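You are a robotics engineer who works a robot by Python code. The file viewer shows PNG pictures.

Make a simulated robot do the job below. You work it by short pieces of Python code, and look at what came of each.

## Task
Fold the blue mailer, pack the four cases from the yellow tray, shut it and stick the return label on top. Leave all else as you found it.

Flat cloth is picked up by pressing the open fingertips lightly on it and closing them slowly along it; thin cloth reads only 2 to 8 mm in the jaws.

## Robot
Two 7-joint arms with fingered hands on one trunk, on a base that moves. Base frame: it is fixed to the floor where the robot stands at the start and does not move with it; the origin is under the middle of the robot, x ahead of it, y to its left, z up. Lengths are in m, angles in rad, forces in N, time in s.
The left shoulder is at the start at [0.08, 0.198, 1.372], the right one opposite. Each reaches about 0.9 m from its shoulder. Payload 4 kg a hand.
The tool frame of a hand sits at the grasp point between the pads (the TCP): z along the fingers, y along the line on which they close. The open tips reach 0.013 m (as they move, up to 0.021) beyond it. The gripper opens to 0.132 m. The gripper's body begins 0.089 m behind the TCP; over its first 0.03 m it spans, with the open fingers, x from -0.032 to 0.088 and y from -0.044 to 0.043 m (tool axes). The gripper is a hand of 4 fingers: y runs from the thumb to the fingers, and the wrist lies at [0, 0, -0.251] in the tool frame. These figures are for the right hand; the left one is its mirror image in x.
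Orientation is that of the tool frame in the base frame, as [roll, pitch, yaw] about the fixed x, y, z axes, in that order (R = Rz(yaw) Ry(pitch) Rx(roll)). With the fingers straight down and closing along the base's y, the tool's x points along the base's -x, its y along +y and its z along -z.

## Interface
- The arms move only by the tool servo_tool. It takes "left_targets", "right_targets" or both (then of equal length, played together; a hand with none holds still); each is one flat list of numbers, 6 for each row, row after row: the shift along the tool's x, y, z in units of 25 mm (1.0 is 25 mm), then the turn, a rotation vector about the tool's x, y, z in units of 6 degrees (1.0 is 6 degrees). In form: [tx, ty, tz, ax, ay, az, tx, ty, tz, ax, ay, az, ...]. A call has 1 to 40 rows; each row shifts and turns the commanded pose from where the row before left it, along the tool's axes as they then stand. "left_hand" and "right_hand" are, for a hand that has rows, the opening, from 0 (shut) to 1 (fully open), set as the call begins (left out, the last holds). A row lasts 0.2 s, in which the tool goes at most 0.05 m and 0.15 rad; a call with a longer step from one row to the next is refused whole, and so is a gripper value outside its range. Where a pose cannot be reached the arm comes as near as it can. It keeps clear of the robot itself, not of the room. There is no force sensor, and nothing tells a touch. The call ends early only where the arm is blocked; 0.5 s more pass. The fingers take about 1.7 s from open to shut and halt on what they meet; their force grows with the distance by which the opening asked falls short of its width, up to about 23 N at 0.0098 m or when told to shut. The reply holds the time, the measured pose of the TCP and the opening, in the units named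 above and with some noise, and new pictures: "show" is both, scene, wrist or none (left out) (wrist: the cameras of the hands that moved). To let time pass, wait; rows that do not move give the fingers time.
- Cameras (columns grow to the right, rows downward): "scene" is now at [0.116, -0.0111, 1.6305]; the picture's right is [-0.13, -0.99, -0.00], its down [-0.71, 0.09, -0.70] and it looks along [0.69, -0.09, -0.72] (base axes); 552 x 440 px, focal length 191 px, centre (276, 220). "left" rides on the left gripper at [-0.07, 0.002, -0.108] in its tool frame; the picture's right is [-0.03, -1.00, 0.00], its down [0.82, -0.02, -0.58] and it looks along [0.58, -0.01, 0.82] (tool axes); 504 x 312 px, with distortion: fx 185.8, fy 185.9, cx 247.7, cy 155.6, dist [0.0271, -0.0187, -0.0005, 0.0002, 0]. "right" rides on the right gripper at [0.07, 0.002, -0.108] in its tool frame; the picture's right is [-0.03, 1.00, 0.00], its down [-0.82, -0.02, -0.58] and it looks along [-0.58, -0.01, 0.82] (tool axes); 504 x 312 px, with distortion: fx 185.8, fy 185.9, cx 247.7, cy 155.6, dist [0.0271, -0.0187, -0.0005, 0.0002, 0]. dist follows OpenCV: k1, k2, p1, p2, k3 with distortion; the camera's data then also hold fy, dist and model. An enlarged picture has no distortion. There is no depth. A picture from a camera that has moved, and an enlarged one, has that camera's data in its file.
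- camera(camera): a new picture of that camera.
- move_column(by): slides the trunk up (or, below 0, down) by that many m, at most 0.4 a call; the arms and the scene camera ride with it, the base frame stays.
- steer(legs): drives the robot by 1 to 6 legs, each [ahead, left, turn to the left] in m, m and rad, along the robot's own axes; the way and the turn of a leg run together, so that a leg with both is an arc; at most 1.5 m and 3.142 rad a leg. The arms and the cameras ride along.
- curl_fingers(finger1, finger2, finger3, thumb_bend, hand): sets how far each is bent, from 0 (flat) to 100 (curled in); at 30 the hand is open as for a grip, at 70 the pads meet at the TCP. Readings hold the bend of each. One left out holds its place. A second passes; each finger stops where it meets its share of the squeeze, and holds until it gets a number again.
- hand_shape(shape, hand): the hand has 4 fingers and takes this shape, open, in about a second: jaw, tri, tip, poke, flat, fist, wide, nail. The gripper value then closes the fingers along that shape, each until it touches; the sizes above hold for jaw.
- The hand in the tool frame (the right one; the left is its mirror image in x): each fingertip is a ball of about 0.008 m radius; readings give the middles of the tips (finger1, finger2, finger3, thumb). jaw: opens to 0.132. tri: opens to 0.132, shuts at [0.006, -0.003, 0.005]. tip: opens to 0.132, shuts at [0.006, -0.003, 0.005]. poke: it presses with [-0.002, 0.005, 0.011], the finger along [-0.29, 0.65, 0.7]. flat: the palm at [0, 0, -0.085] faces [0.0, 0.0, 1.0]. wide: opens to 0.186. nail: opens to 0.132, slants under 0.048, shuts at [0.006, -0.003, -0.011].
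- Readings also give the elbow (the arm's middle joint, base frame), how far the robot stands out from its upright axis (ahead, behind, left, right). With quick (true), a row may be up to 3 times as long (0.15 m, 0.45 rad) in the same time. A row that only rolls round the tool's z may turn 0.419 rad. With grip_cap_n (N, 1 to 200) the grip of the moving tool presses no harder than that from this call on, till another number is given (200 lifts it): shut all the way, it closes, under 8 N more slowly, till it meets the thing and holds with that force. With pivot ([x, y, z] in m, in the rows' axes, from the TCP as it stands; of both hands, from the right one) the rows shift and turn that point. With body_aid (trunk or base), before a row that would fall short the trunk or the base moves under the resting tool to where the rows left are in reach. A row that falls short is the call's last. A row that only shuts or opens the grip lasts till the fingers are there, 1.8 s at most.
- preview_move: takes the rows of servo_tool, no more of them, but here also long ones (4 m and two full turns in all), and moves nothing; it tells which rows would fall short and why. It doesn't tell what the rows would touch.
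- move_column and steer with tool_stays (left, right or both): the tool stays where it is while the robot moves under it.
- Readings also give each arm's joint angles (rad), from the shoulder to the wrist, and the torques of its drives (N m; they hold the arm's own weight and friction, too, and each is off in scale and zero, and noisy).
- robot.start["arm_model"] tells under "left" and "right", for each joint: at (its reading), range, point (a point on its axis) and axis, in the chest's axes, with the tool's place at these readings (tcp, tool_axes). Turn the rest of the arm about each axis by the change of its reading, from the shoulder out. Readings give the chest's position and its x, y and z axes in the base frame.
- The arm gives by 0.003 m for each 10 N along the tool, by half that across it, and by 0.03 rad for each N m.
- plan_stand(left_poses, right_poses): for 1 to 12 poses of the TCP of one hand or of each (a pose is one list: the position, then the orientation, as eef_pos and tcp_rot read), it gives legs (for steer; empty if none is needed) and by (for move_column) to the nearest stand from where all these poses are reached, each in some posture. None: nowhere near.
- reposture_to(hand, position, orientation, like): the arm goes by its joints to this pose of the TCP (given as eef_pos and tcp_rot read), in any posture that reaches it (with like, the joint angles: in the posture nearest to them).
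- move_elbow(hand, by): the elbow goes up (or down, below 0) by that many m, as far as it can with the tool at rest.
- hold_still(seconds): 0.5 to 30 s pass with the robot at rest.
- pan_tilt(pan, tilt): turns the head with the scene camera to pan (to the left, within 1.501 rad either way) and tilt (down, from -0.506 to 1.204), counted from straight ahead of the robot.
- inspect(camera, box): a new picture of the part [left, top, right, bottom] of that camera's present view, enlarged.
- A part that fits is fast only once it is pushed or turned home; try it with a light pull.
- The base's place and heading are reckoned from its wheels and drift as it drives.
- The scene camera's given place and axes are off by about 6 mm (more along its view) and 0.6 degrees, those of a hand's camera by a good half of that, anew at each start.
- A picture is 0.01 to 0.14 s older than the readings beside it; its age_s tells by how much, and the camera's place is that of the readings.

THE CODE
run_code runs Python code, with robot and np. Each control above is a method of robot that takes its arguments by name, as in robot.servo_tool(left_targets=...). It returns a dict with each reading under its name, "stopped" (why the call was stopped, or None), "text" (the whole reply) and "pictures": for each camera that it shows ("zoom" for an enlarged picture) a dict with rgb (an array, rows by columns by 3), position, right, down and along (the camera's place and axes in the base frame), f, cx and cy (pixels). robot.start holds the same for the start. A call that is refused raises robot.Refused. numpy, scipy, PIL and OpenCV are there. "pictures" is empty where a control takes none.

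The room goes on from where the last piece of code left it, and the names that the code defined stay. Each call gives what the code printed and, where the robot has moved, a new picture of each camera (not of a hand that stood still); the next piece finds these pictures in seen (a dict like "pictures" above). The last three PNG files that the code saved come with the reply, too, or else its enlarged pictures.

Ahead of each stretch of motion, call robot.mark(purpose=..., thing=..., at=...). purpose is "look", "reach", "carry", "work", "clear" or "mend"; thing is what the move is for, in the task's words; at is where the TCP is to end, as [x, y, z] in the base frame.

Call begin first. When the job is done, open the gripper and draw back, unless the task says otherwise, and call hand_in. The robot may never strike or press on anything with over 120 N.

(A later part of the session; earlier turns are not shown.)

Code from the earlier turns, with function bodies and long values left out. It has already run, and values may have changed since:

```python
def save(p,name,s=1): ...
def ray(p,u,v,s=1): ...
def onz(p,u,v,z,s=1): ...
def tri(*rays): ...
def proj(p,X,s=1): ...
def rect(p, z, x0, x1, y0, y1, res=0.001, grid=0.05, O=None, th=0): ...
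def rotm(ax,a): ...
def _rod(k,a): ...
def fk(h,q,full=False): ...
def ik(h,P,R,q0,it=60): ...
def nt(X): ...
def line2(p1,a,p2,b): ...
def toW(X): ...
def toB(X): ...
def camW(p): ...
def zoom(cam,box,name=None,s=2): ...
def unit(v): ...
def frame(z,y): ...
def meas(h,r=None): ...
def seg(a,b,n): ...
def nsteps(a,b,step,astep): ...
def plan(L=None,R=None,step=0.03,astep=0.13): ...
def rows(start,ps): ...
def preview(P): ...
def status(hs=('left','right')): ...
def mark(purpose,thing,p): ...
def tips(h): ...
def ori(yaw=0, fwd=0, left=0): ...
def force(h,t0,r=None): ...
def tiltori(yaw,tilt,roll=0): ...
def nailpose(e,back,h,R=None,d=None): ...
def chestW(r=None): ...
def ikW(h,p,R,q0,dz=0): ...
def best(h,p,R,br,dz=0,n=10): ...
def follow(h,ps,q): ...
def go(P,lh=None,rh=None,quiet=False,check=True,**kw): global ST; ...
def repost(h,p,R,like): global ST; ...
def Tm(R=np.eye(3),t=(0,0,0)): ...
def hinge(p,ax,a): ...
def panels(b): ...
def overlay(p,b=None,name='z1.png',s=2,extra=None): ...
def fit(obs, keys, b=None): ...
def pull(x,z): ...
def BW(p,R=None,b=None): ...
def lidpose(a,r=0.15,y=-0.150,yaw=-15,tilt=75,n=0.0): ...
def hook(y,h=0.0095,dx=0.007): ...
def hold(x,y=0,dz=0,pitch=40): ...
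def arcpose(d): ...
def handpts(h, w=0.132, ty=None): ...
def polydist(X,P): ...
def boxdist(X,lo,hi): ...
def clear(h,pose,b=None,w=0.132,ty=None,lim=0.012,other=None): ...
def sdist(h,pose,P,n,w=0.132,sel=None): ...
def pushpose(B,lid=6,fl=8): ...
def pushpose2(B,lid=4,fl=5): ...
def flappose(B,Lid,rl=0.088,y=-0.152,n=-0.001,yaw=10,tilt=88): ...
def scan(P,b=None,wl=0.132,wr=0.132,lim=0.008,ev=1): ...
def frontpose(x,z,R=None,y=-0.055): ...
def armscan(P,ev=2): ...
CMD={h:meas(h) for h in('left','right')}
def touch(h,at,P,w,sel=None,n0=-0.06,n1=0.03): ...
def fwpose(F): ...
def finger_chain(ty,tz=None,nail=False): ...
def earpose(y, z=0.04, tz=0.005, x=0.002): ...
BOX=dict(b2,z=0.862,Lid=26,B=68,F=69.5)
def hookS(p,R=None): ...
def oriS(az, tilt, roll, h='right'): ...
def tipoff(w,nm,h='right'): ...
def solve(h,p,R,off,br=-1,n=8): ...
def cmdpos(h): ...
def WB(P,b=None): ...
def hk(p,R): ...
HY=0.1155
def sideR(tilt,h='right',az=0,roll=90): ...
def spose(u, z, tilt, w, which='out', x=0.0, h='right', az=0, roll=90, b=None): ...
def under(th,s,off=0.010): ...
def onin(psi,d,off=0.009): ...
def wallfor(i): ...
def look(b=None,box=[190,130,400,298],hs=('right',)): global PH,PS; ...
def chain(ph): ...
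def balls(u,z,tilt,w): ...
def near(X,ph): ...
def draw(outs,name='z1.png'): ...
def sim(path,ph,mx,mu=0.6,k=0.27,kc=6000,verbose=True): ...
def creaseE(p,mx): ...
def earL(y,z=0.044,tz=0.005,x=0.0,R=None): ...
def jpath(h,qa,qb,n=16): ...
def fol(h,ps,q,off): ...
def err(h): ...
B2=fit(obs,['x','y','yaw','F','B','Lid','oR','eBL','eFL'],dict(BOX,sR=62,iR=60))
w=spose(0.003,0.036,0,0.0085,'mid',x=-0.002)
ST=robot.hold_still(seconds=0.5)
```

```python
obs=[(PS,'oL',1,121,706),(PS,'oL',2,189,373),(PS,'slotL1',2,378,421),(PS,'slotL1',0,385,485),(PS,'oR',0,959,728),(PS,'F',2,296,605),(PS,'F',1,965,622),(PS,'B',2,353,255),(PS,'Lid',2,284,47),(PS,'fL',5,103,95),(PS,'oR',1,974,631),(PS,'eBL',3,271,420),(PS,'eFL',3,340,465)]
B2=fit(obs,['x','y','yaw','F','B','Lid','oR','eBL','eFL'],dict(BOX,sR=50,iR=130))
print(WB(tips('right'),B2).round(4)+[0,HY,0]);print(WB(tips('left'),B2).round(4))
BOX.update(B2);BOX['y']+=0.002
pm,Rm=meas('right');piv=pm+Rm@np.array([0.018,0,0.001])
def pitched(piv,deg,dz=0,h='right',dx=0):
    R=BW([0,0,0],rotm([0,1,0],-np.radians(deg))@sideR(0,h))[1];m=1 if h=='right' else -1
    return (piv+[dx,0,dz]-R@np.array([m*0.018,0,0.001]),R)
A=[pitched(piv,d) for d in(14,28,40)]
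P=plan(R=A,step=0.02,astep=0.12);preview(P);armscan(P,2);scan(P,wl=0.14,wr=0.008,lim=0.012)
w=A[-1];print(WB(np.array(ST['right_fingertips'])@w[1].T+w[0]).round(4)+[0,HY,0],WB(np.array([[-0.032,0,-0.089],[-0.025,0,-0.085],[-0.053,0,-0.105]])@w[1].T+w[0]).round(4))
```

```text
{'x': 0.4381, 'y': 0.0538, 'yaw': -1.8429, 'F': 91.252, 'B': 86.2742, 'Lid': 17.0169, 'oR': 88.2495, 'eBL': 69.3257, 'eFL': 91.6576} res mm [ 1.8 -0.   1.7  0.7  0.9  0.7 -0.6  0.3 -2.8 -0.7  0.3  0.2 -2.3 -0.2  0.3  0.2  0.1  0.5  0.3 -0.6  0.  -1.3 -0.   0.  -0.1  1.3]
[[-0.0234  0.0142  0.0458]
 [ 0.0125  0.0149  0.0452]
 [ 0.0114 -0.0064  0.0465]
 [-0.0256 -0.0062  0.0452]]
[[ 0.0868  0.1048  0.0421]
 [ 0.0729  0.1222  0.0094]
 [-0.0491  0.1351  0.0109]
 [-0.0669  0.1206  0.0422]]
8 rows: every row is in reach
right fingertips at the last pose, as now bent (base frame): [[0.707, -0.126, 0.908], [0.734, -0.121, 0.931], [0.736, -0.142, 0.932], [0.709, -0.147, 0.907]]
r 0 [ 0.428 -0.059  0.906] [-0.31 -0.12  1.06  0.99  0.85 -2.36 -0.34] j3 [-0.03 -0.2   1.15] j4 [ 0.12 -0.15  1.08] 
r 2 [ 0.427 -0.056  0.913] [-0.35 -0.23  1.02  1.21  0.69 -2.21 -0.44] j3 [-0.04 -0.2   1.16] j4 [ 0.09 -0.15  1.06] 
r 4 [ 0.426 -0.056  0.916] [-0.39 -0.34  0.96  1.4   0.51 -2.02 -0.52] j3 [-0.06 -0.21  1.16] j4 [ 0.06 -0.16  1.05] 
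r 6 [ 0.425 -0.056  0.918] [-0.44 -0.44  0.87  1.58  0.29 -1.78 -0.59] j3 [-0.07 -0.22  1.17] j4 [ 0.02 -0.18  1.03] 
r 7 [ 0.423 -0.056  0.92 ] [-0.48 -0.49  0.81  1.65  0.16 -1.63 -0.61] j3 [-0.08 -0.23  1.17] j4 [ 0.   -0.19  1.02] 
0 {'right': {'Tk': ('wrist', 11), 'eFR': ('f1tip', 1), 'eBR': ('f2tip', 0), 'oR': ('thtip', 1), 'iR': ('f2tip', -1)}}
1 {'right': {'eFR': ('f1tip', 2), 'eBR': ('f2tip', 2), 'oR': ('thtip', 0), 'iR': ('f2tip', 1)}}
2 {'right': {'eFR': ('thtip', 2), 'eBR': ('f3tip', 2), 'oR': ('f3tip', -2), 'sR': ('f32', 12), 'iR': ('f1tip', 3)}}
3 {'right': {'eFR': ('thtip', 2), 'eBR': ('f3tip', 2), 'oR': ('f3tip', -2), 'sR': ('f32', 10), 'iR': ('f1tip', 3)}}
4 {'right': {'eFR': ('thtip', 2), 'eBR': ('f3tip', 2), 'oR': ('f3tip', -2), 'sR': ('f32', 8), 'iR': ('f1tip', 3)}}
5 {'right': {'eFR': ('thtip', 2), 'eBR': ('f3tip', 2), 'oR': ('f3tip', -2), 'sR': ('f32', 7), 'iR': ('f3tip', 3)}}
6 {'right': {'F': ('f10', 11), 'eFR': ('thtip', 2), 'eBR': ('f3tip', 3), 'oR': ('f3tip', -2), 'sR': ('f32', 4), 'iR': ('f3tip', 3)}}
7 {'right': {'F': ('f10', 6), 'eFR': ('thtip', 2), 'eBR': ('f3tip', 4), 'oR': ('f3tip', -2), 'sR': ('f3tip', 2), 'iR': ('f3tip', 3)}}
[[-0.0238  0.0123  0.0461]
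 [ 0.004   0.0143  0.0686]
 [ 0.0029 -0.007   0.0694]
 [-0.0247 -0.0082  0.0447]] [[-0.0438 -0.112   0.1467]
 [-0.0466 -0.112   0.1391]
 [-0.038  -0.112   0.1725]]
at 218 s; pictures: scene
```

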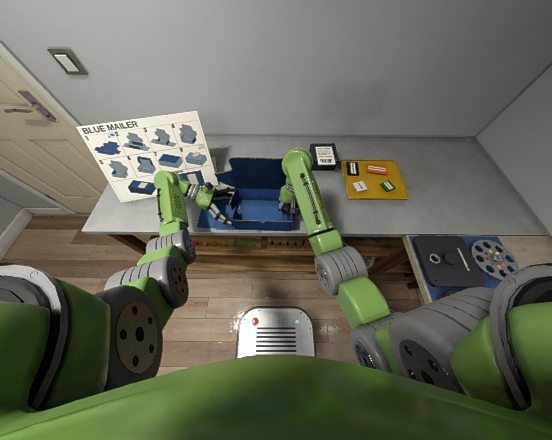

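```python
def palmpose(x,z,deg,h='right',u=0.0035):
    s=-1 if h=='right' else 1;R=rotm([0,1,0],-np.radians(deg))@sideR(0,h)
    return BW(np.array([x,s*(HY-u),z])-R@np.array([-s*0.018,0,0.004]),R)
A=[palmpose(-0.012,0.038,15),palmpose(0.002,0.031,30),palmpose(0.014,0.027,43),palmpose(0.014,0.016,43)]
pl_,Rl=CMD['left'];HL=(pl_+[0.002,0,-0.011],Rl)
P=plan(L=[HL],R=A,step=0.02,astep=0.1);preview(P);armscan({'right':P['right']},2);scan({'right':P['right']},wl=0.14,wr=0.008,lim=0.014)
```

```text
10 rows: every row is in reach
left fingertips at the last pose, as now bent (base frame): [[0.793, 0.09, 0.891], [0.777, 0.106, 0.859], [0.655, 0.104, 0.859], [0.638, 0.087, 0.892]]
right fingertips at the last pose, as now bent (base frame): [[0.743, -0.122, 0.881], [0.769, -0.116, 0.905], [0.771, -0.137, 0.906], [0.745, -0.142, 0.88]]
r 0 [ 0.432 -0.06   0.905] [-0.3  -0.1   1.04  0.99  0.84 -2.34 -0.35] j3 [-0.02 -0.2   1.15] j4 [ 0.13 -0.15  1.08] 
r 2 [ 0.439 -0.056  0.909] [-0.34 -0.2   0.98  1.2   0.66 -2.16 -0.47] j3 [-0.04 -0.2   1.15] j4 [ 0.1  -0.15  1.06] 
r 4 [ 0.446 -0.057  0.906] [-0.37 -0.28  0.9   1.37  0.46 -1.94 -0.57] j3 [-0.05 -0.21  1.16] j4 [ 0.07 -0.16  1.04] 
r 6 [ 0.453 -0.057  0.905] [-0.41 -0.34  0.81  1.49  0.27 -1.7  -0.64] j3 [-0.06 -0.21  1.16] j4 [ 0.04 -0.17  1.03] 
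r 8 [ 0.459 -0.057  0.904] [-0.44 -0.39  0.74  1.57  0.09 -1.47 -0.68] j3 [-0.07 -0.22  1.16] j4 [ 0.02 -0.18  1.02] 
r 9 [ 0.459 -0.057  0.893] [-0.44 -0.39  0.72  1.56  0.08 -1.44 -0.68] j3 [-0.07 -0.22  1.16] j4 [ 0.01 -0.18  1.02] 
0 {'right': {'Tk': ('wrist', 9), 'eFR': ('f1tip', 1), 'eBR': ('f2tip', 0), 'fR': ('box', 12), 'oR': ('thtip', 1), 'iR': ('f2tip', -1)}}
1 {'right': {'eFR': ('f1tip', 2), 'eBR': ('f2tip', 2), 'oR': ('thtip', 0), 'iR': ('f2tip', 1)}}
2 {'right': {'eFR': ('thtip', 2), 'eBR': ('f3tip', 2), 'oR': ('f3tip', -2), 'iR': ('f1tip', 3)}}
3 {'right': {'eFR': ('thtip', 2), 'eBR': ('f3tip', 2), 'oR': ('f3tip', -2), 'iR': ('f1tip', 3)}}
4 {'right': {'eFR': ('thtip', 3), 'eBR': ('f3tip', 2), 'oR': ('f3tip', -2), 'iR': ('f1tip', 3)}}
5 {'right': {'eFR': ('thtip', 4), 'eBR': ('f3tip', 2), 'oR': ('f3tip', -2), 'sR': ('f32', 14), 'iR': ('f1tip', 2)}}
6 {'right': {'eFR': ('thtip', 7), 'eBR': ('f3tip', 2), 'oR': ('f3tip', -2), 'sR': ('f32', 14), 'iR': ('f1tip', 2)}}
7 {'right': {'eFR': ('thtip', 10), 'eBR': ('thtip', 2), 'oR': ('f3tip', -2), 'sR': ('f32', 13), 'iR': ('f1tip', 2)}}
8 {'right': {'eFR': ('th2', 13), 'eBR': ('thtip', 2), 'oR': ('f3tip', -2), 'sR': ('body', 9), 'iR': ('f1tip', 2)}}
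9 {'right': {'floor': ('f1tip', 6), 'F': ('body', 6), 'eFR': ('body', 8), 'eBR': ('thtip', 2), 'oR': ('f3tip', -2), 'sR': ('body', 0), 'iR': ('body', 0), 'table': ('f1tip', 9)}}
at 218 s; pictures: scene
```

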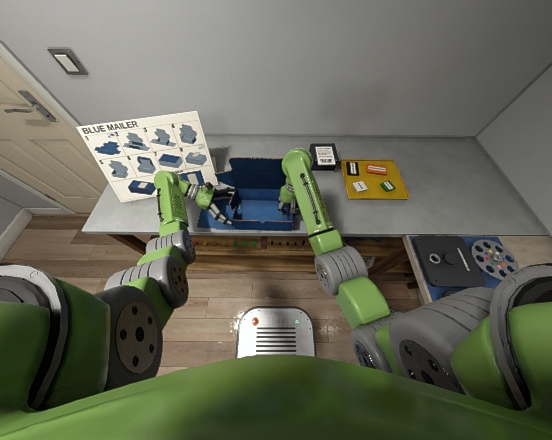

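```python
A=[palmpose(-0.009,0.040,16),palmpose(0.007,0.037,33),palmpose(0.023,0.036,49)]
P=plan(L=[HL],R=A,step=0.02,astep=0.1);armscan({'right':P['right']},4);print(clear('right',palmpose(0.023,0.024,49),w=0.008,lim=0.014))
mark('work','right side wall of the blue mailer',palmpose(0.023,0.024,49)[0])
go(P,grip_cap_n=6)
print(ST['right_fingertips'],ST['right_grip_width']);print(WB(tips('right')).round(4)+[0,HY,0]);TR=np.array(ST['right_joint torques'])
look(box=[205,165,315,253],hs=('right',));zl=zoom('left',[150,0,350,90],'z3.png',2)
```

```text
r 0 [ 0.433 -0.06   0.906] [-0.31 -0.1   1.04  1.    0.83 -2.34 -0.35] j3 [-0.02 -0.2   1.15] j4 [ 0.12 -0.15  1.08] 
r 4 [ 0.45  -0.057  0.912] [-0.38 -0.29  0.88  1.4   0.42 -1.9  -0.59] j3 [-0.05 -0.21  1.16] j4 [ 0.06 -0.16  1.04] 
r 8 [ 0.466 -0.057  0.914] [-0.45 -0.41  0.69  1.61 -0.02 -1.34 -0.68] j3 [-0.07 -0.22  1.16] j4 [ 0.01 -0.18  1.01] 
{'F': ('body', 7), 'eFR': ('body', 8), 'eBR': ('thtip', 2), 'oR': ('f3tip', -2), 'sR': ('body', -1), 'iR': ('body', -1)}
left pos [0.4607 0.1761 0.8852] err mm [ 5.5 -0.2  8.3] rot err deg [-0.2  1.4  0.7] w 0.1406 q [0.372, 0.663, -0.042, 0.869, 1.997, -2.557, 0.719] tau [1.35, 6.98, 4.0, 2.83, -3.51, -3.37, -0.83]
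right pos [ 0.4641 -0.0523  0.9149] err mm [-2.1  4.8  0.7] rot err deg [ 0.4 -0.1  0.5] w 0.0177 q [-0.476, -0.415, 0.726, 1.587, -0.024, -1.346, -0.67] tau [3.44, 10.07, 8.5, 7.73, -1.51, -0.09, -0.17]
[[0.0186, 0.012, 0.0031], [-0.0182, 0.0128, 0.0032], [-0.0182, -0.01, 0.0031], [0.0178, -0.0132, 0.0034]] 0.0177
[[ 0.0196  0.0203  0.0369]
 [ 0.0438  0.0211  0.0646]
 [ 0.0439 -0.0017  0.0645]
 [ 0.0205 -0.0049  0.0371]]
at 221 s; pictures: scene, right, left, z1.png, z2.png, z3.png
```

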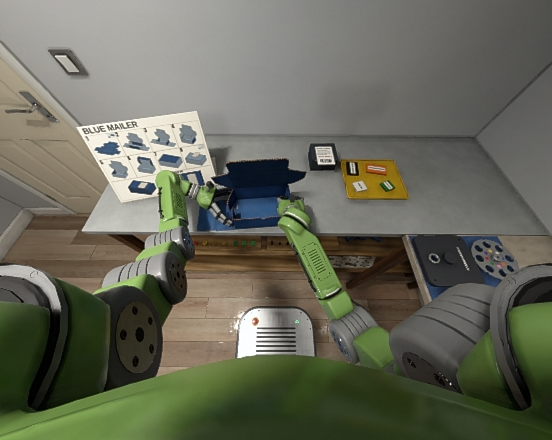

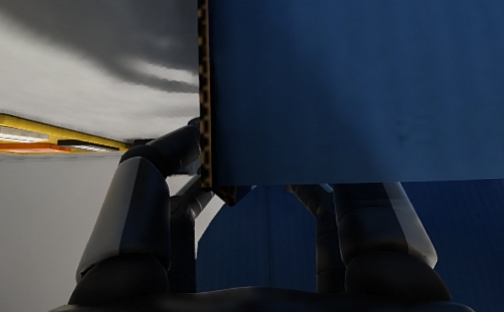

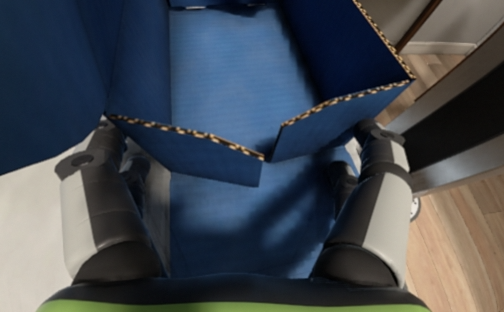

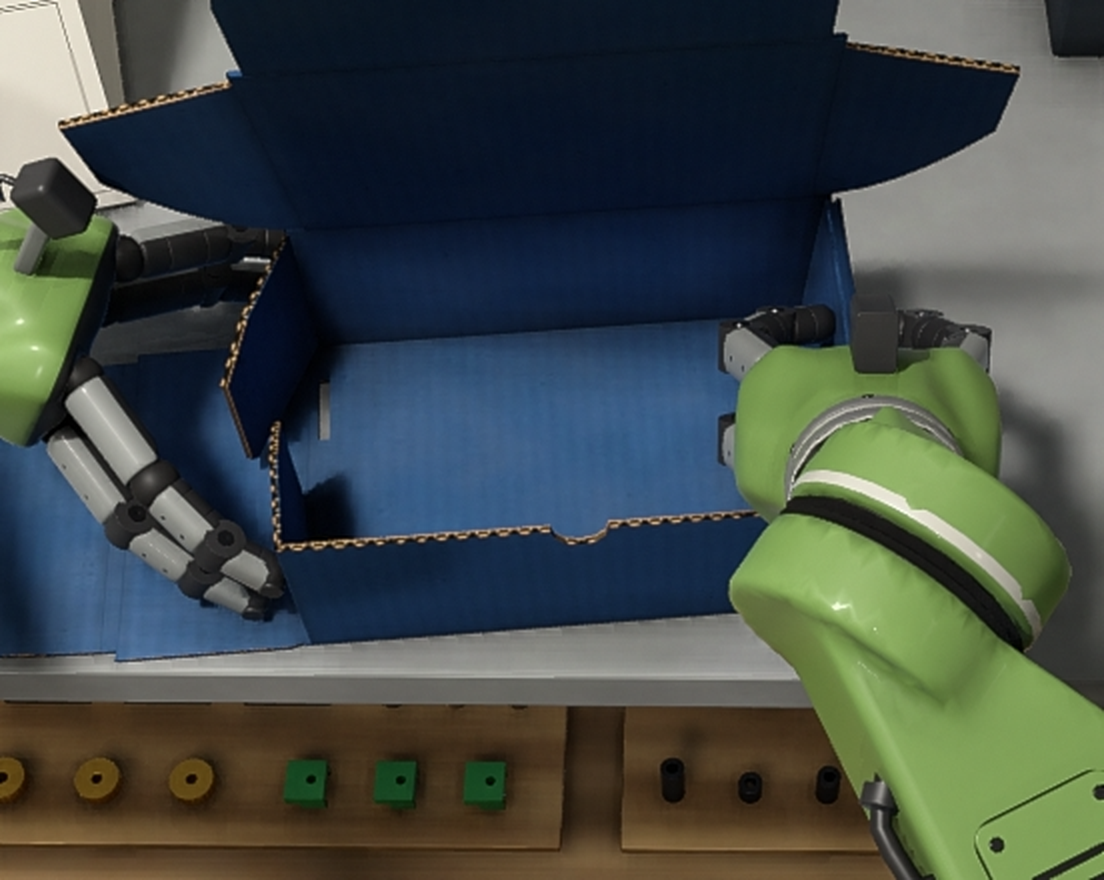

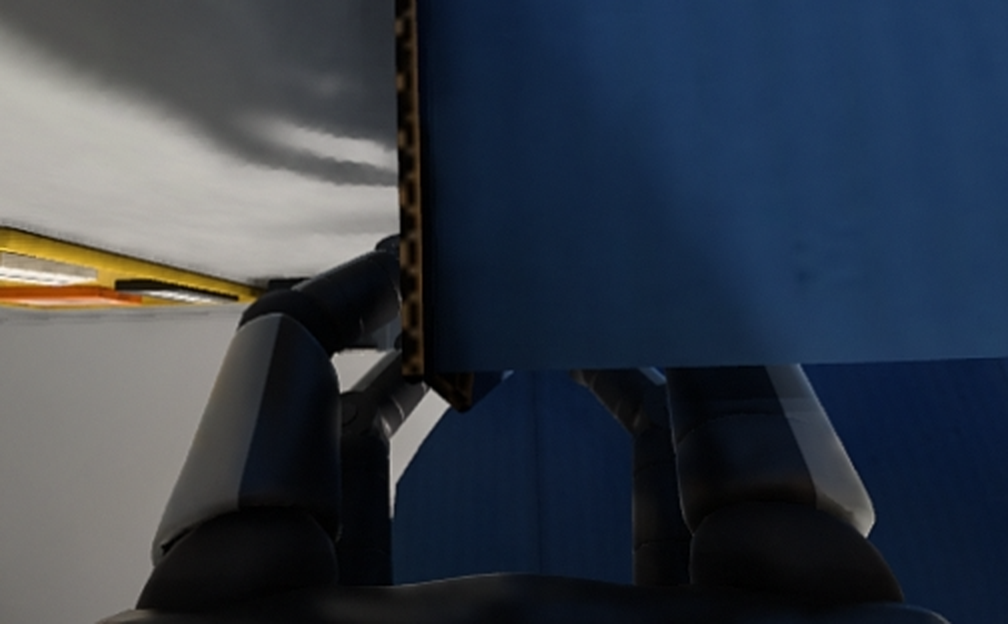

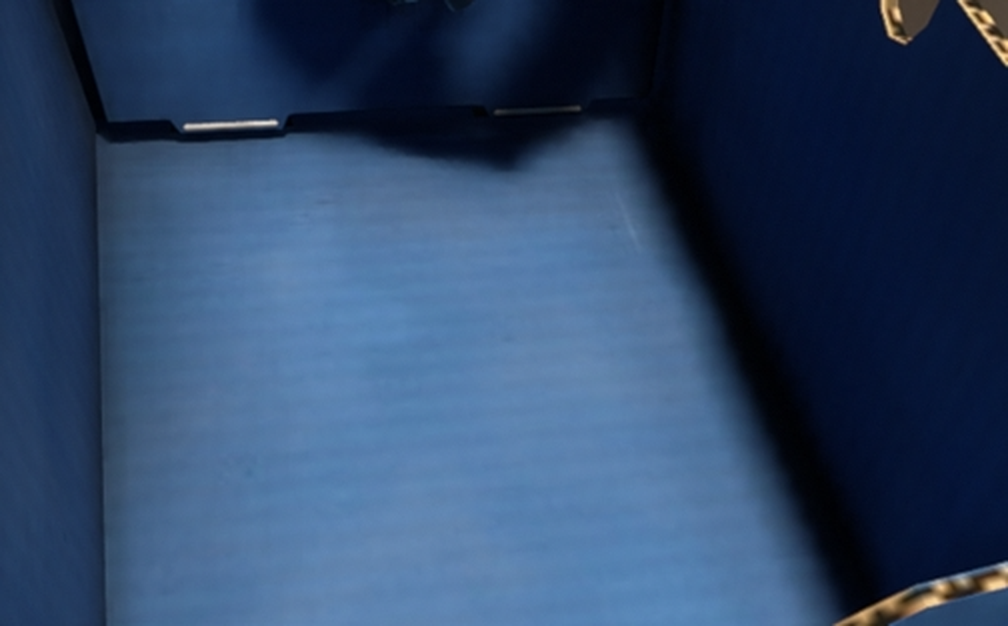

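```python
obs=[(PS,'oL',1,116,660),(PS,'oL',2,139,354),(PS,'slotL1',2,319,383),(PS,'slotL1',0,330,439),(PS,'F',2,277,546),(PS,'F',3,309,643),(PS,'B',2,286,229),(PS,'B',1,833,197),(PS,'Lid',2,228,72),(PS,'Lid',1,847,34),(PS,'fL',5,59,125),(PS,'fR',5,1019,69),(PS,'eBL',3,222,385),(PS,'eFL',3,276,422)]
B2=fit(obs,['x','y','yaw','F','B','Lid','eBL','eFL'],dict(BOX,oR=90))
overlay(PS,B2,'z1.png')
print(WB(tips('right'),B2).round(4)+[0,HY,0]);print(WB(tips('left'),B2).round(4))
pm,Rm=meas('right');print(WB(np.array([[0.032,0,-0.089],[0.025,0,-0.085],[0.07,0,-0.108]])@Rm.T+pm,B2).round(4));print(clear('right',(pm,Rm),B2,w=0.008,lim=0.02))
pr=PH['right'];overlay(pr,B2,'z2.png');z=zoom('right',[150,150,300,312],'z3.png',2)
```

```text
{'x': 0.4507, 'y': 0.0585, 'yaw': 4.3783, 'F': 91.8684, 'B': 86.4013, 'Lid': 21.4766, 'eBL': 66.8926, 'eFL': 84.9533} res mm [ 1.3 -0.9  1.9  0.6  0.5  0.   0.1  0.  -0.2 -0.1  1.3 -0.8  0.7  1.2 -2.5  0.1  0.   0.1 -2.2  0.4  0.5 -1.5 -1.8  1.3  0.1 -0.2  0.2  1.4]
[[-0.0037  0.017   0.0369]
 [ 0.0204  0.0152  0.0646]
 [ 0.0181 -0.0075  0.0645]
 [-0.0055 -0.0081  0.0371]]
[[ 0.0961  0.0902  0.0354]
 [ 0.0971  0.1077  0.0047]
 [-0.0543  0.136   0.0069]
 [-0.0628  0.1227  0.0406]]
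[[-0.0829 -0.103   0.0871]
 [-0.0753 -0.1037  0.0897]
 [-0.1219 -0.0989  0.0708]]
{'F': ('f10', 6), 'eFR': ('thtip', 1), 'eBR': ('f2tip', 2), 'oR': ('thtip', -2), 'sR': ('f3tip', 6), 'iR': ('f2tip', 0)}
at 221 s; pictures: z1.png, z2.png, z3.png
```

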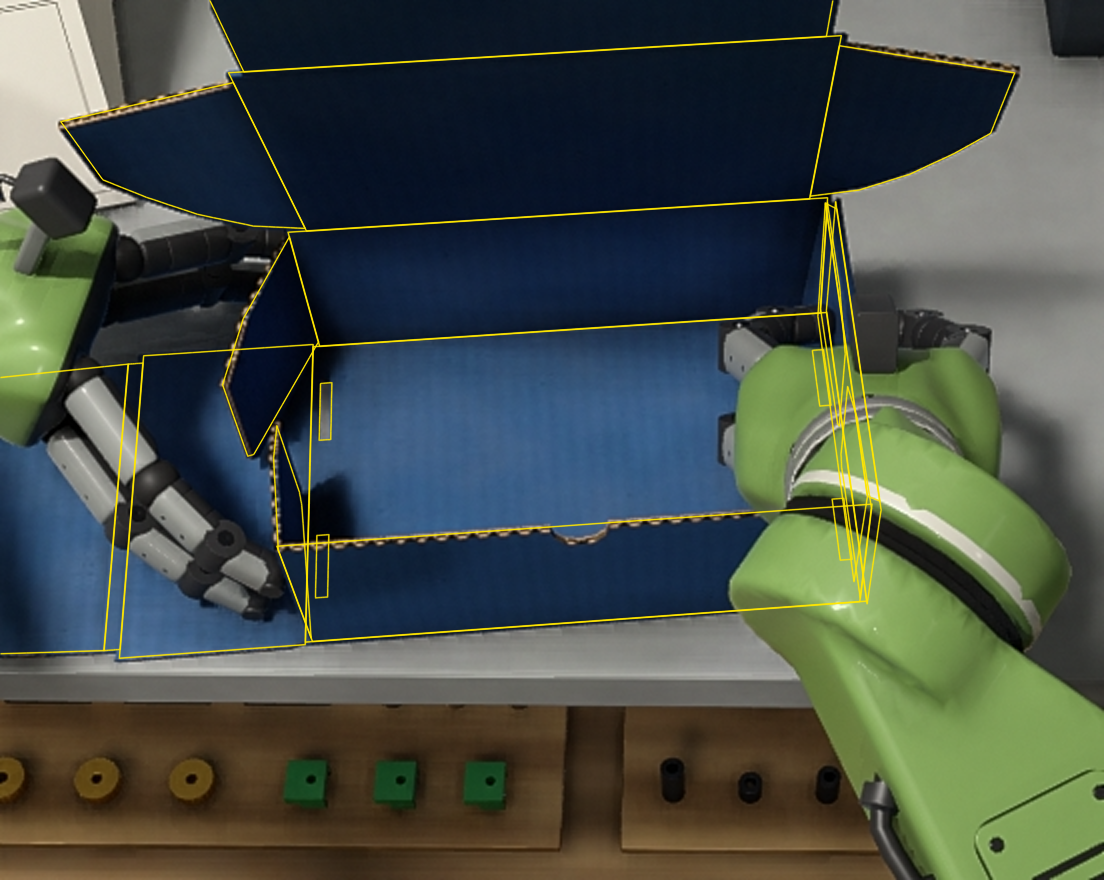

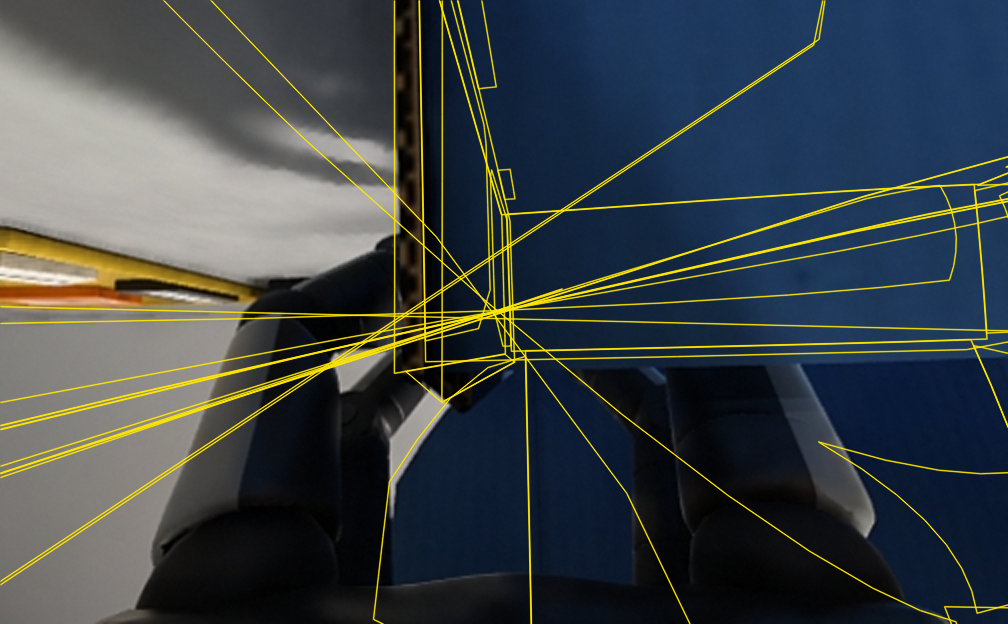

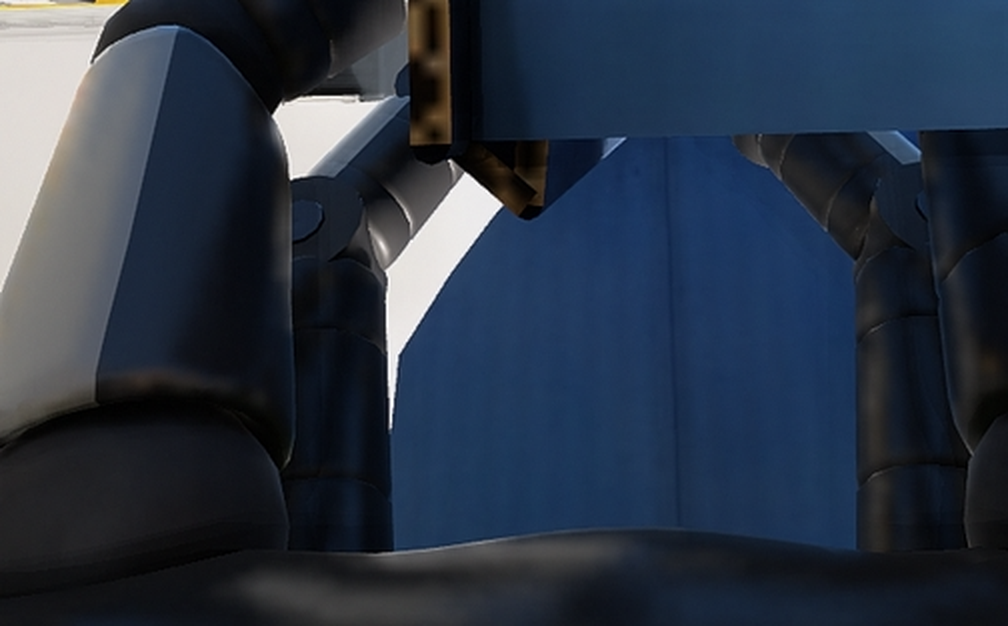

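```python
BOX.update(B2);BOX['y']+=0.001
w=palmpose(0.023,0.036,48,u=0.007)
go({'right':[CMD['right']]+seg(CMD['right'],w,4)},rh=0.020/0.186)
print(ST['right_fingertips'],ST['right_grip_width']);print(WB(tips('right')).round(4)+[0,HY,0])
look(BOX,box=[205,165,315,253],hs=('right',));zl=zoom('left',[150,0,350,90],'z3.png',2)
```

```text
right pos [ 0.4902 -0.0446  0.9147] err mm [-0.8  1.6  0.6] rot err deg [ 0.  -0.4 -0. ] w 0.0194 q [-0.415, -0.346, 0.723, 1.522, 0.086, -1.297, -0.853] tau [0.51, 10.38, 8.43, 6.9, -0.52, 0.64, -0.11]
[[0.018, 0.0149, 0.0046], [-0.0182, 0.0128, 0.0032], [-0.0172, -0.0114, 0.0026], [0.0183, -0.0133, 0.0041]] 0.0194
[[ 0.0229  0.0236  0.0362]
 [ 0.0458  0.0215  0.0642]
 [ 0.0447 -0.0027  0.0638]
 [ 0.0223 -0.0046  0.0363]]
at 222 s; pictures: scene, right, z1.png, z2.png, z3.png
```

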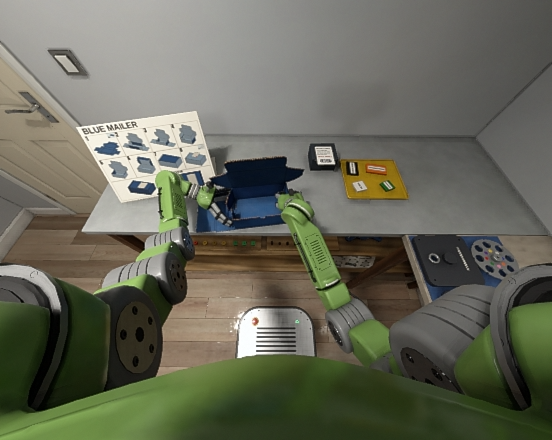

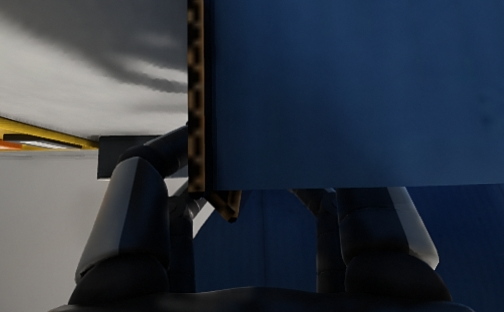

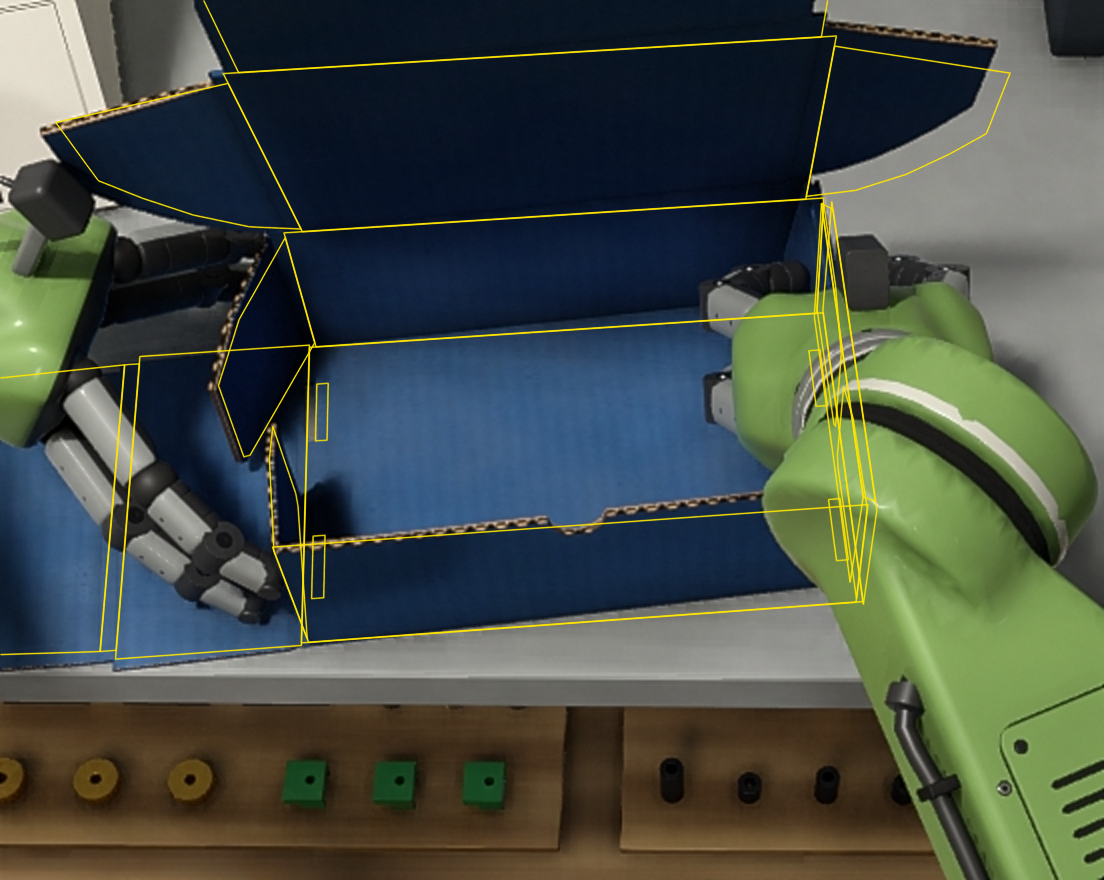

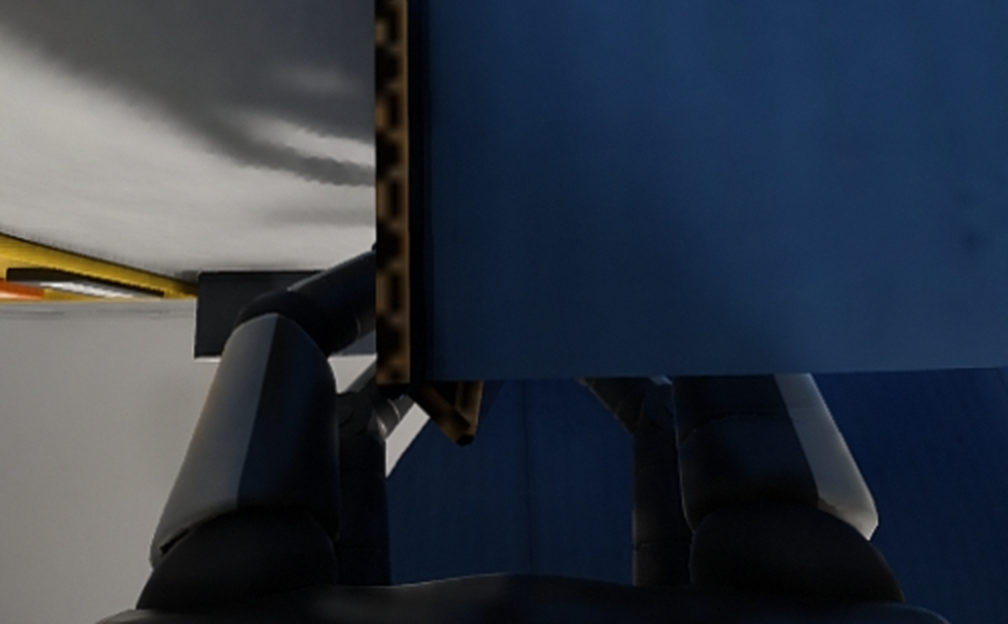

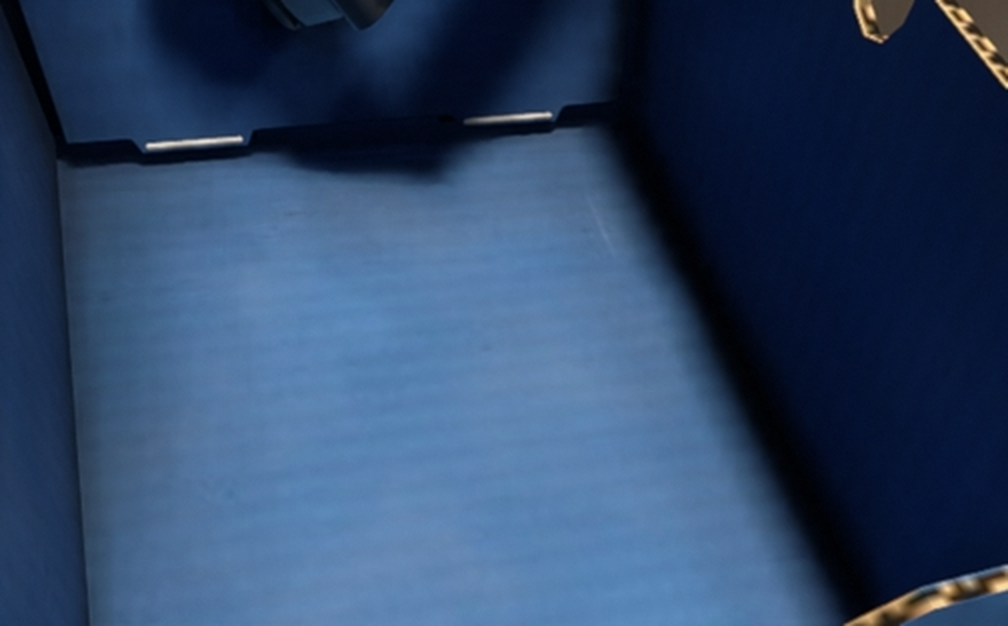

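```python
obs=[(PS,'oL',1,113,669),(PS,'F',2,274,548),(PS,'F',3,306,645),(PS,'B',2,266,232),(PS,'B',1,818,181),(PS,'Lid',2,208,73),(PS,'Lid',1,826,12),(PS,'fL',5,40,130),(PS,'fR',5,997,43),(PS,'eBL',3,210,390),(PS,'eFL',3,273,425)]
B2=fit(obs,['x','y','yaw','F','B','Lid','eBL','eFL'],dict(BOX))
print(WB(tips('right'),B2).round(4)+[0,HY,0])
pm,Rm=meas('right');print(WB(np.array([[0.032,0,-0.089],[0.025,0,-0.085],[0.07,0,-0.108]])@Rm.T+pm,B2).round(4))
BOX.update(B2)
tb=WB(tips('right'));xf=tb[[0,3],0].mean();uf=tb[[0,3],1].mean()+HY;print(xf,uf)
for z in(0.026,0.016):
    w=palmpose(xf+0.004,z,44,u=uf-0.002);print(clear('right',w,w=0.008,lim=0.012),WB(np.array([[0.032,0,-0.089]])@w[1].T+w[0]).round(4))
```

```text
{'x': 0.4543, 'y': 0.0622, 'yaw': 6.7521, 'F': 92.0495, 'B': 86.2959, 'Lid': 20.9467, 'eBL': 66.7101, 'eFL': 87.0507} res mm [ 1.5 -0.7 -0.1 -0.   1.7 -0.6  1.7  1.3 -4.5  0.8  1.3 -0.9 -1.6  1.   1.1 -1.4 -1.5  1.8  0.1 -0.3  0.2  1.1]
[[ 0.0152  0.0205  0.0362]
 [ 0.038   0.0175  0.0642]
 [ 0.0359 -0.0067  0.0638]
 [ 0.0134 -0.0076  0.0363]]
[[-0.0647 -0.1065  0.0878]
 [-0.0571 -0.1069  0.0904]
 [-0.1041 -0.1049  0.072 ]]
0.014278503293015578 0.0064384820280169175
{'eBR': ('f3tip', 1), 'oR': ('f3tip', -1), 'sR': ('body', 7), 'iR': ('f1tip', 2)} [[-0.0564 -0.1111  0.0832]]
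{'floor': ('f1tip', 6), 'F': ('body', 7), 'eFR': ('body', 7), 'eBR': ('f3tip', 1), 'oR': ('f3tip', -1), 'sR': ('body', -1), 'iR': ('body', -1), 'table': ('f1tip', 9)} [[-0.0564 -0.1111  0.0732]]
at 222 s; pictures: none, as the robot has not moved
```

```python
w=palmpose(xf+0.002,0.020,47,u=uf-0.002)
go({'right':[CMD['right']]+seg(CMD['right'],w,4)},rh=0.0,grip_cap_n=8)
print(ST['right_fingertips'],ST['right_grip_width']);print(WB(tips('right')).round(4)+[0,HY,0],[l for l in ST['text'].split('\n') if 'click' in l.lower()])
look(BOX,box=[205,165,315,253],hs=('right',));zl=zoom('left',[150,0,350,90],'z3.png',2)
```

```text
right pos [ 0.4927 -0.0452  0.9062] err mm [-0.1 -0.1  8.3] rot err deg [ 0.4 -0.9 -0.1] w 0.0121 q [-0.386, -0.335, 0.707, 1.503, 0.127, -1.255, -0.932] tau [-0.57, 2.82, 3.36, 1.62, 0.36, -0.56, -0.07]
[[0.0179, 0.0137, 0.0042], [-0.0184, 0.0113, 0.0042], [-0.0186, -0.0106, 0.0031], [0.0179, -0.0113, 0.0038]] 0.0121
[[ 0.0166  0.0182  0.0282]
 [ 0.0409  0.0156  0.0551]
 [ 0.0402 -0.0063  0.0559]
 [ 0.0163 -0.0068  0.0283]] []
at 223 s; pictures: scene, right, z1.png, z2.png, z3.png
```

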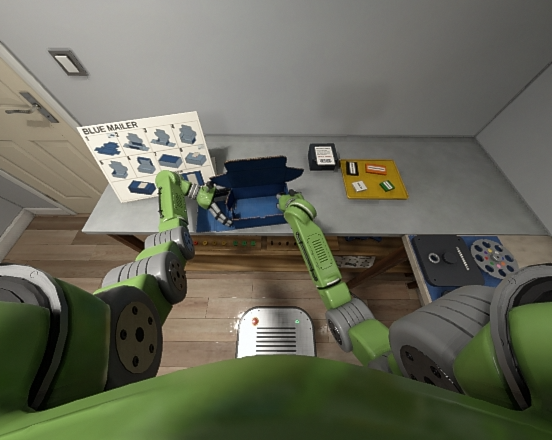

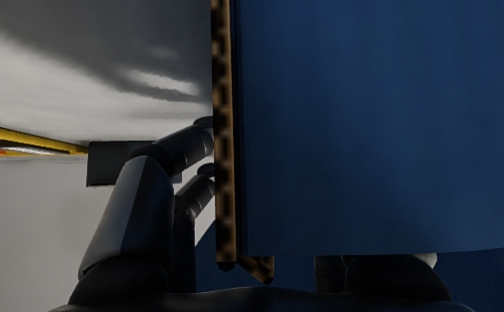

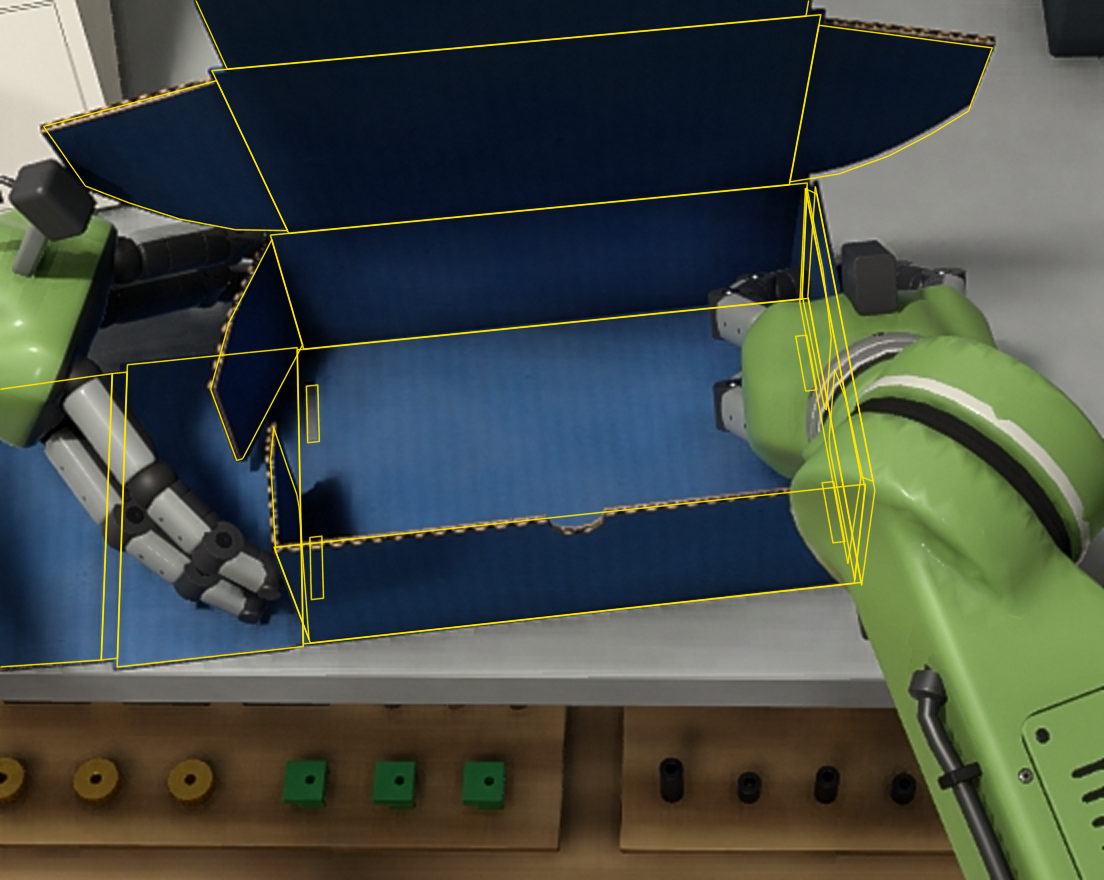

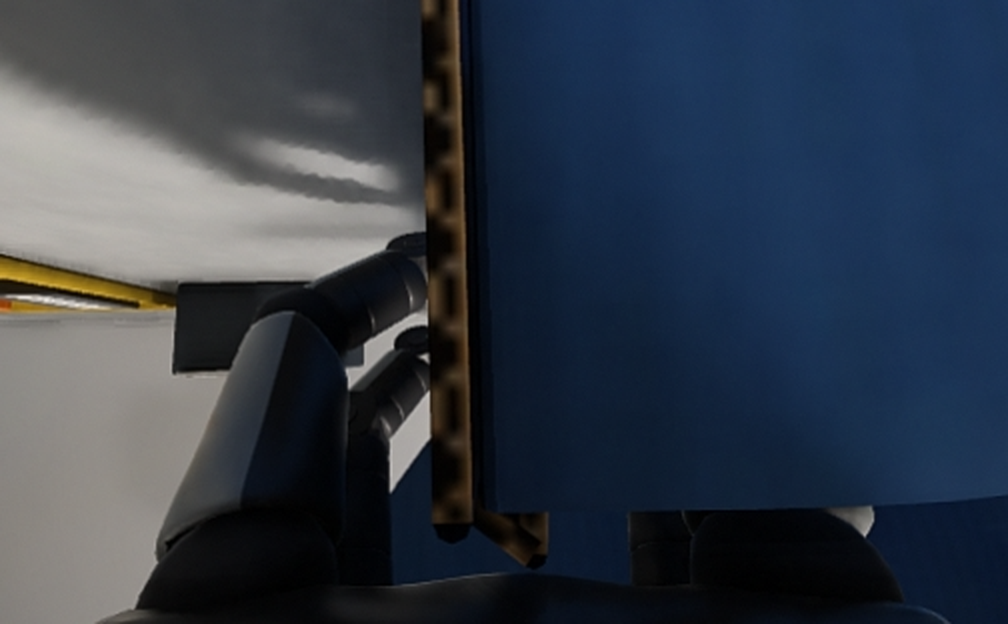

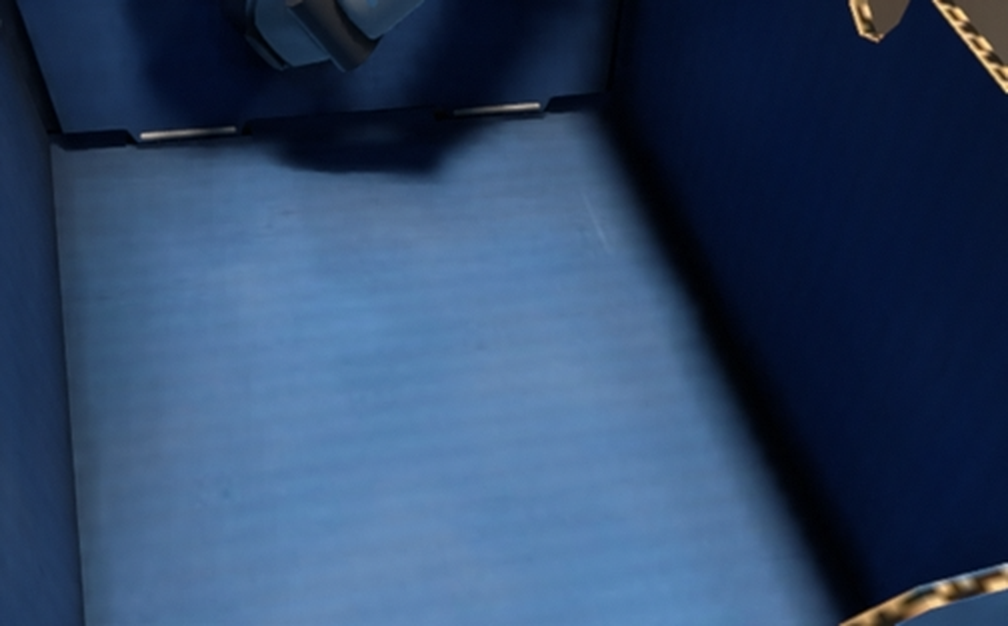

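```python
zl=zoom('left',[165,0,215,18],'z1.png',2);zl2=zoom('left',[150,0,290,30],'z2.png',2)
print(force('right',TR))
```

```text
[ 0.1754 -6.8465 11.9089]
at 223 s; pictures: z1.png, z2.png
```

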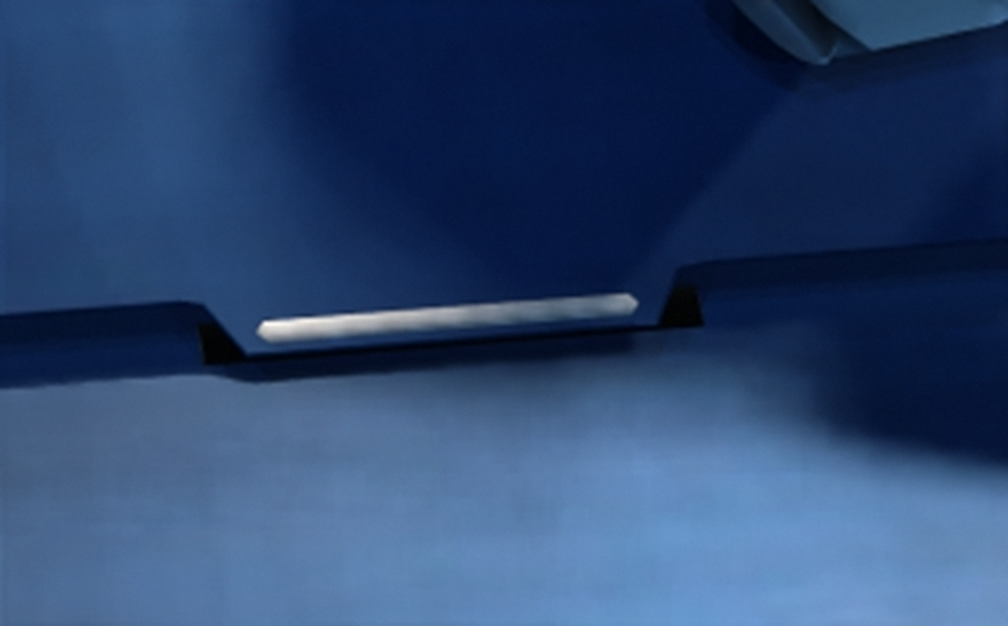

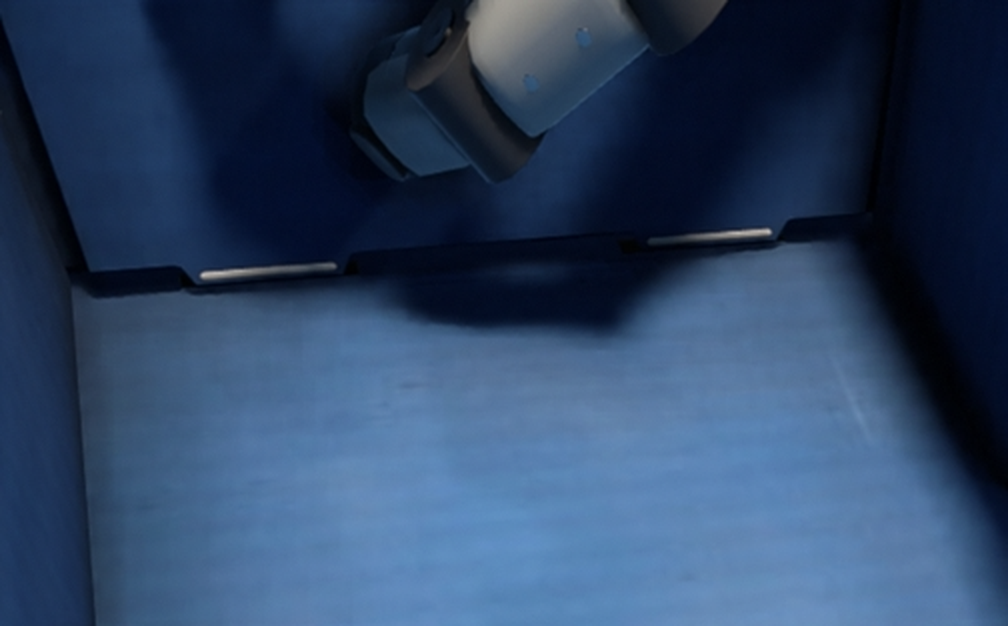

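```python
p,R=CMD['right'];w=(p+[0,0,-0.013],R)
go({'right':seg(CMD['right'],w,3)})
print(ST['right_fingertips'],ST['right_grip_width'],force('right',TR));print(WB(tips('right')).round(4)+[0,HY,0],[l for l in ST['text'].split('\n') if 'click' in l.lower()])
zl=zoom('left',[165,0,215,18],'z1.png',2);zl2=zoom('left',[150,0,290,30],'z2.png',2)
```

```text
right pos [ 0.4936 -0.0446  0.8968] err mm [ 0.8  0.5 11.9] rot err deg [ 0.3 -0.4 -0.1] w 0.0118 q [-0.386, -0.326, 0.693, 1.482, 0.12, -1.237, -0.932] tau [-1.95, -1.66, 0.41, -1.59, 1.1, -0.96, -0.04]
[[0.0179, 0.0107, 0.0033], [-0.0182, 0.0097, 0.0043], [-0.0186, -0.0106, 0.0031], [0.0179, -0.0113, 0.0038]] 0.0118 [ 0.3451 -9.2718 18.4186]
[[ 0.0168  0.0156  0.0194]
 [ 0.0419  0.0145  0.0453]
 [ 0.0413 -0.0058  0.0464]
 [ 0.0171 -0.0064  0.019 ]] []
at 224 s; pictures: scene, right, z1.png, z2.png
```

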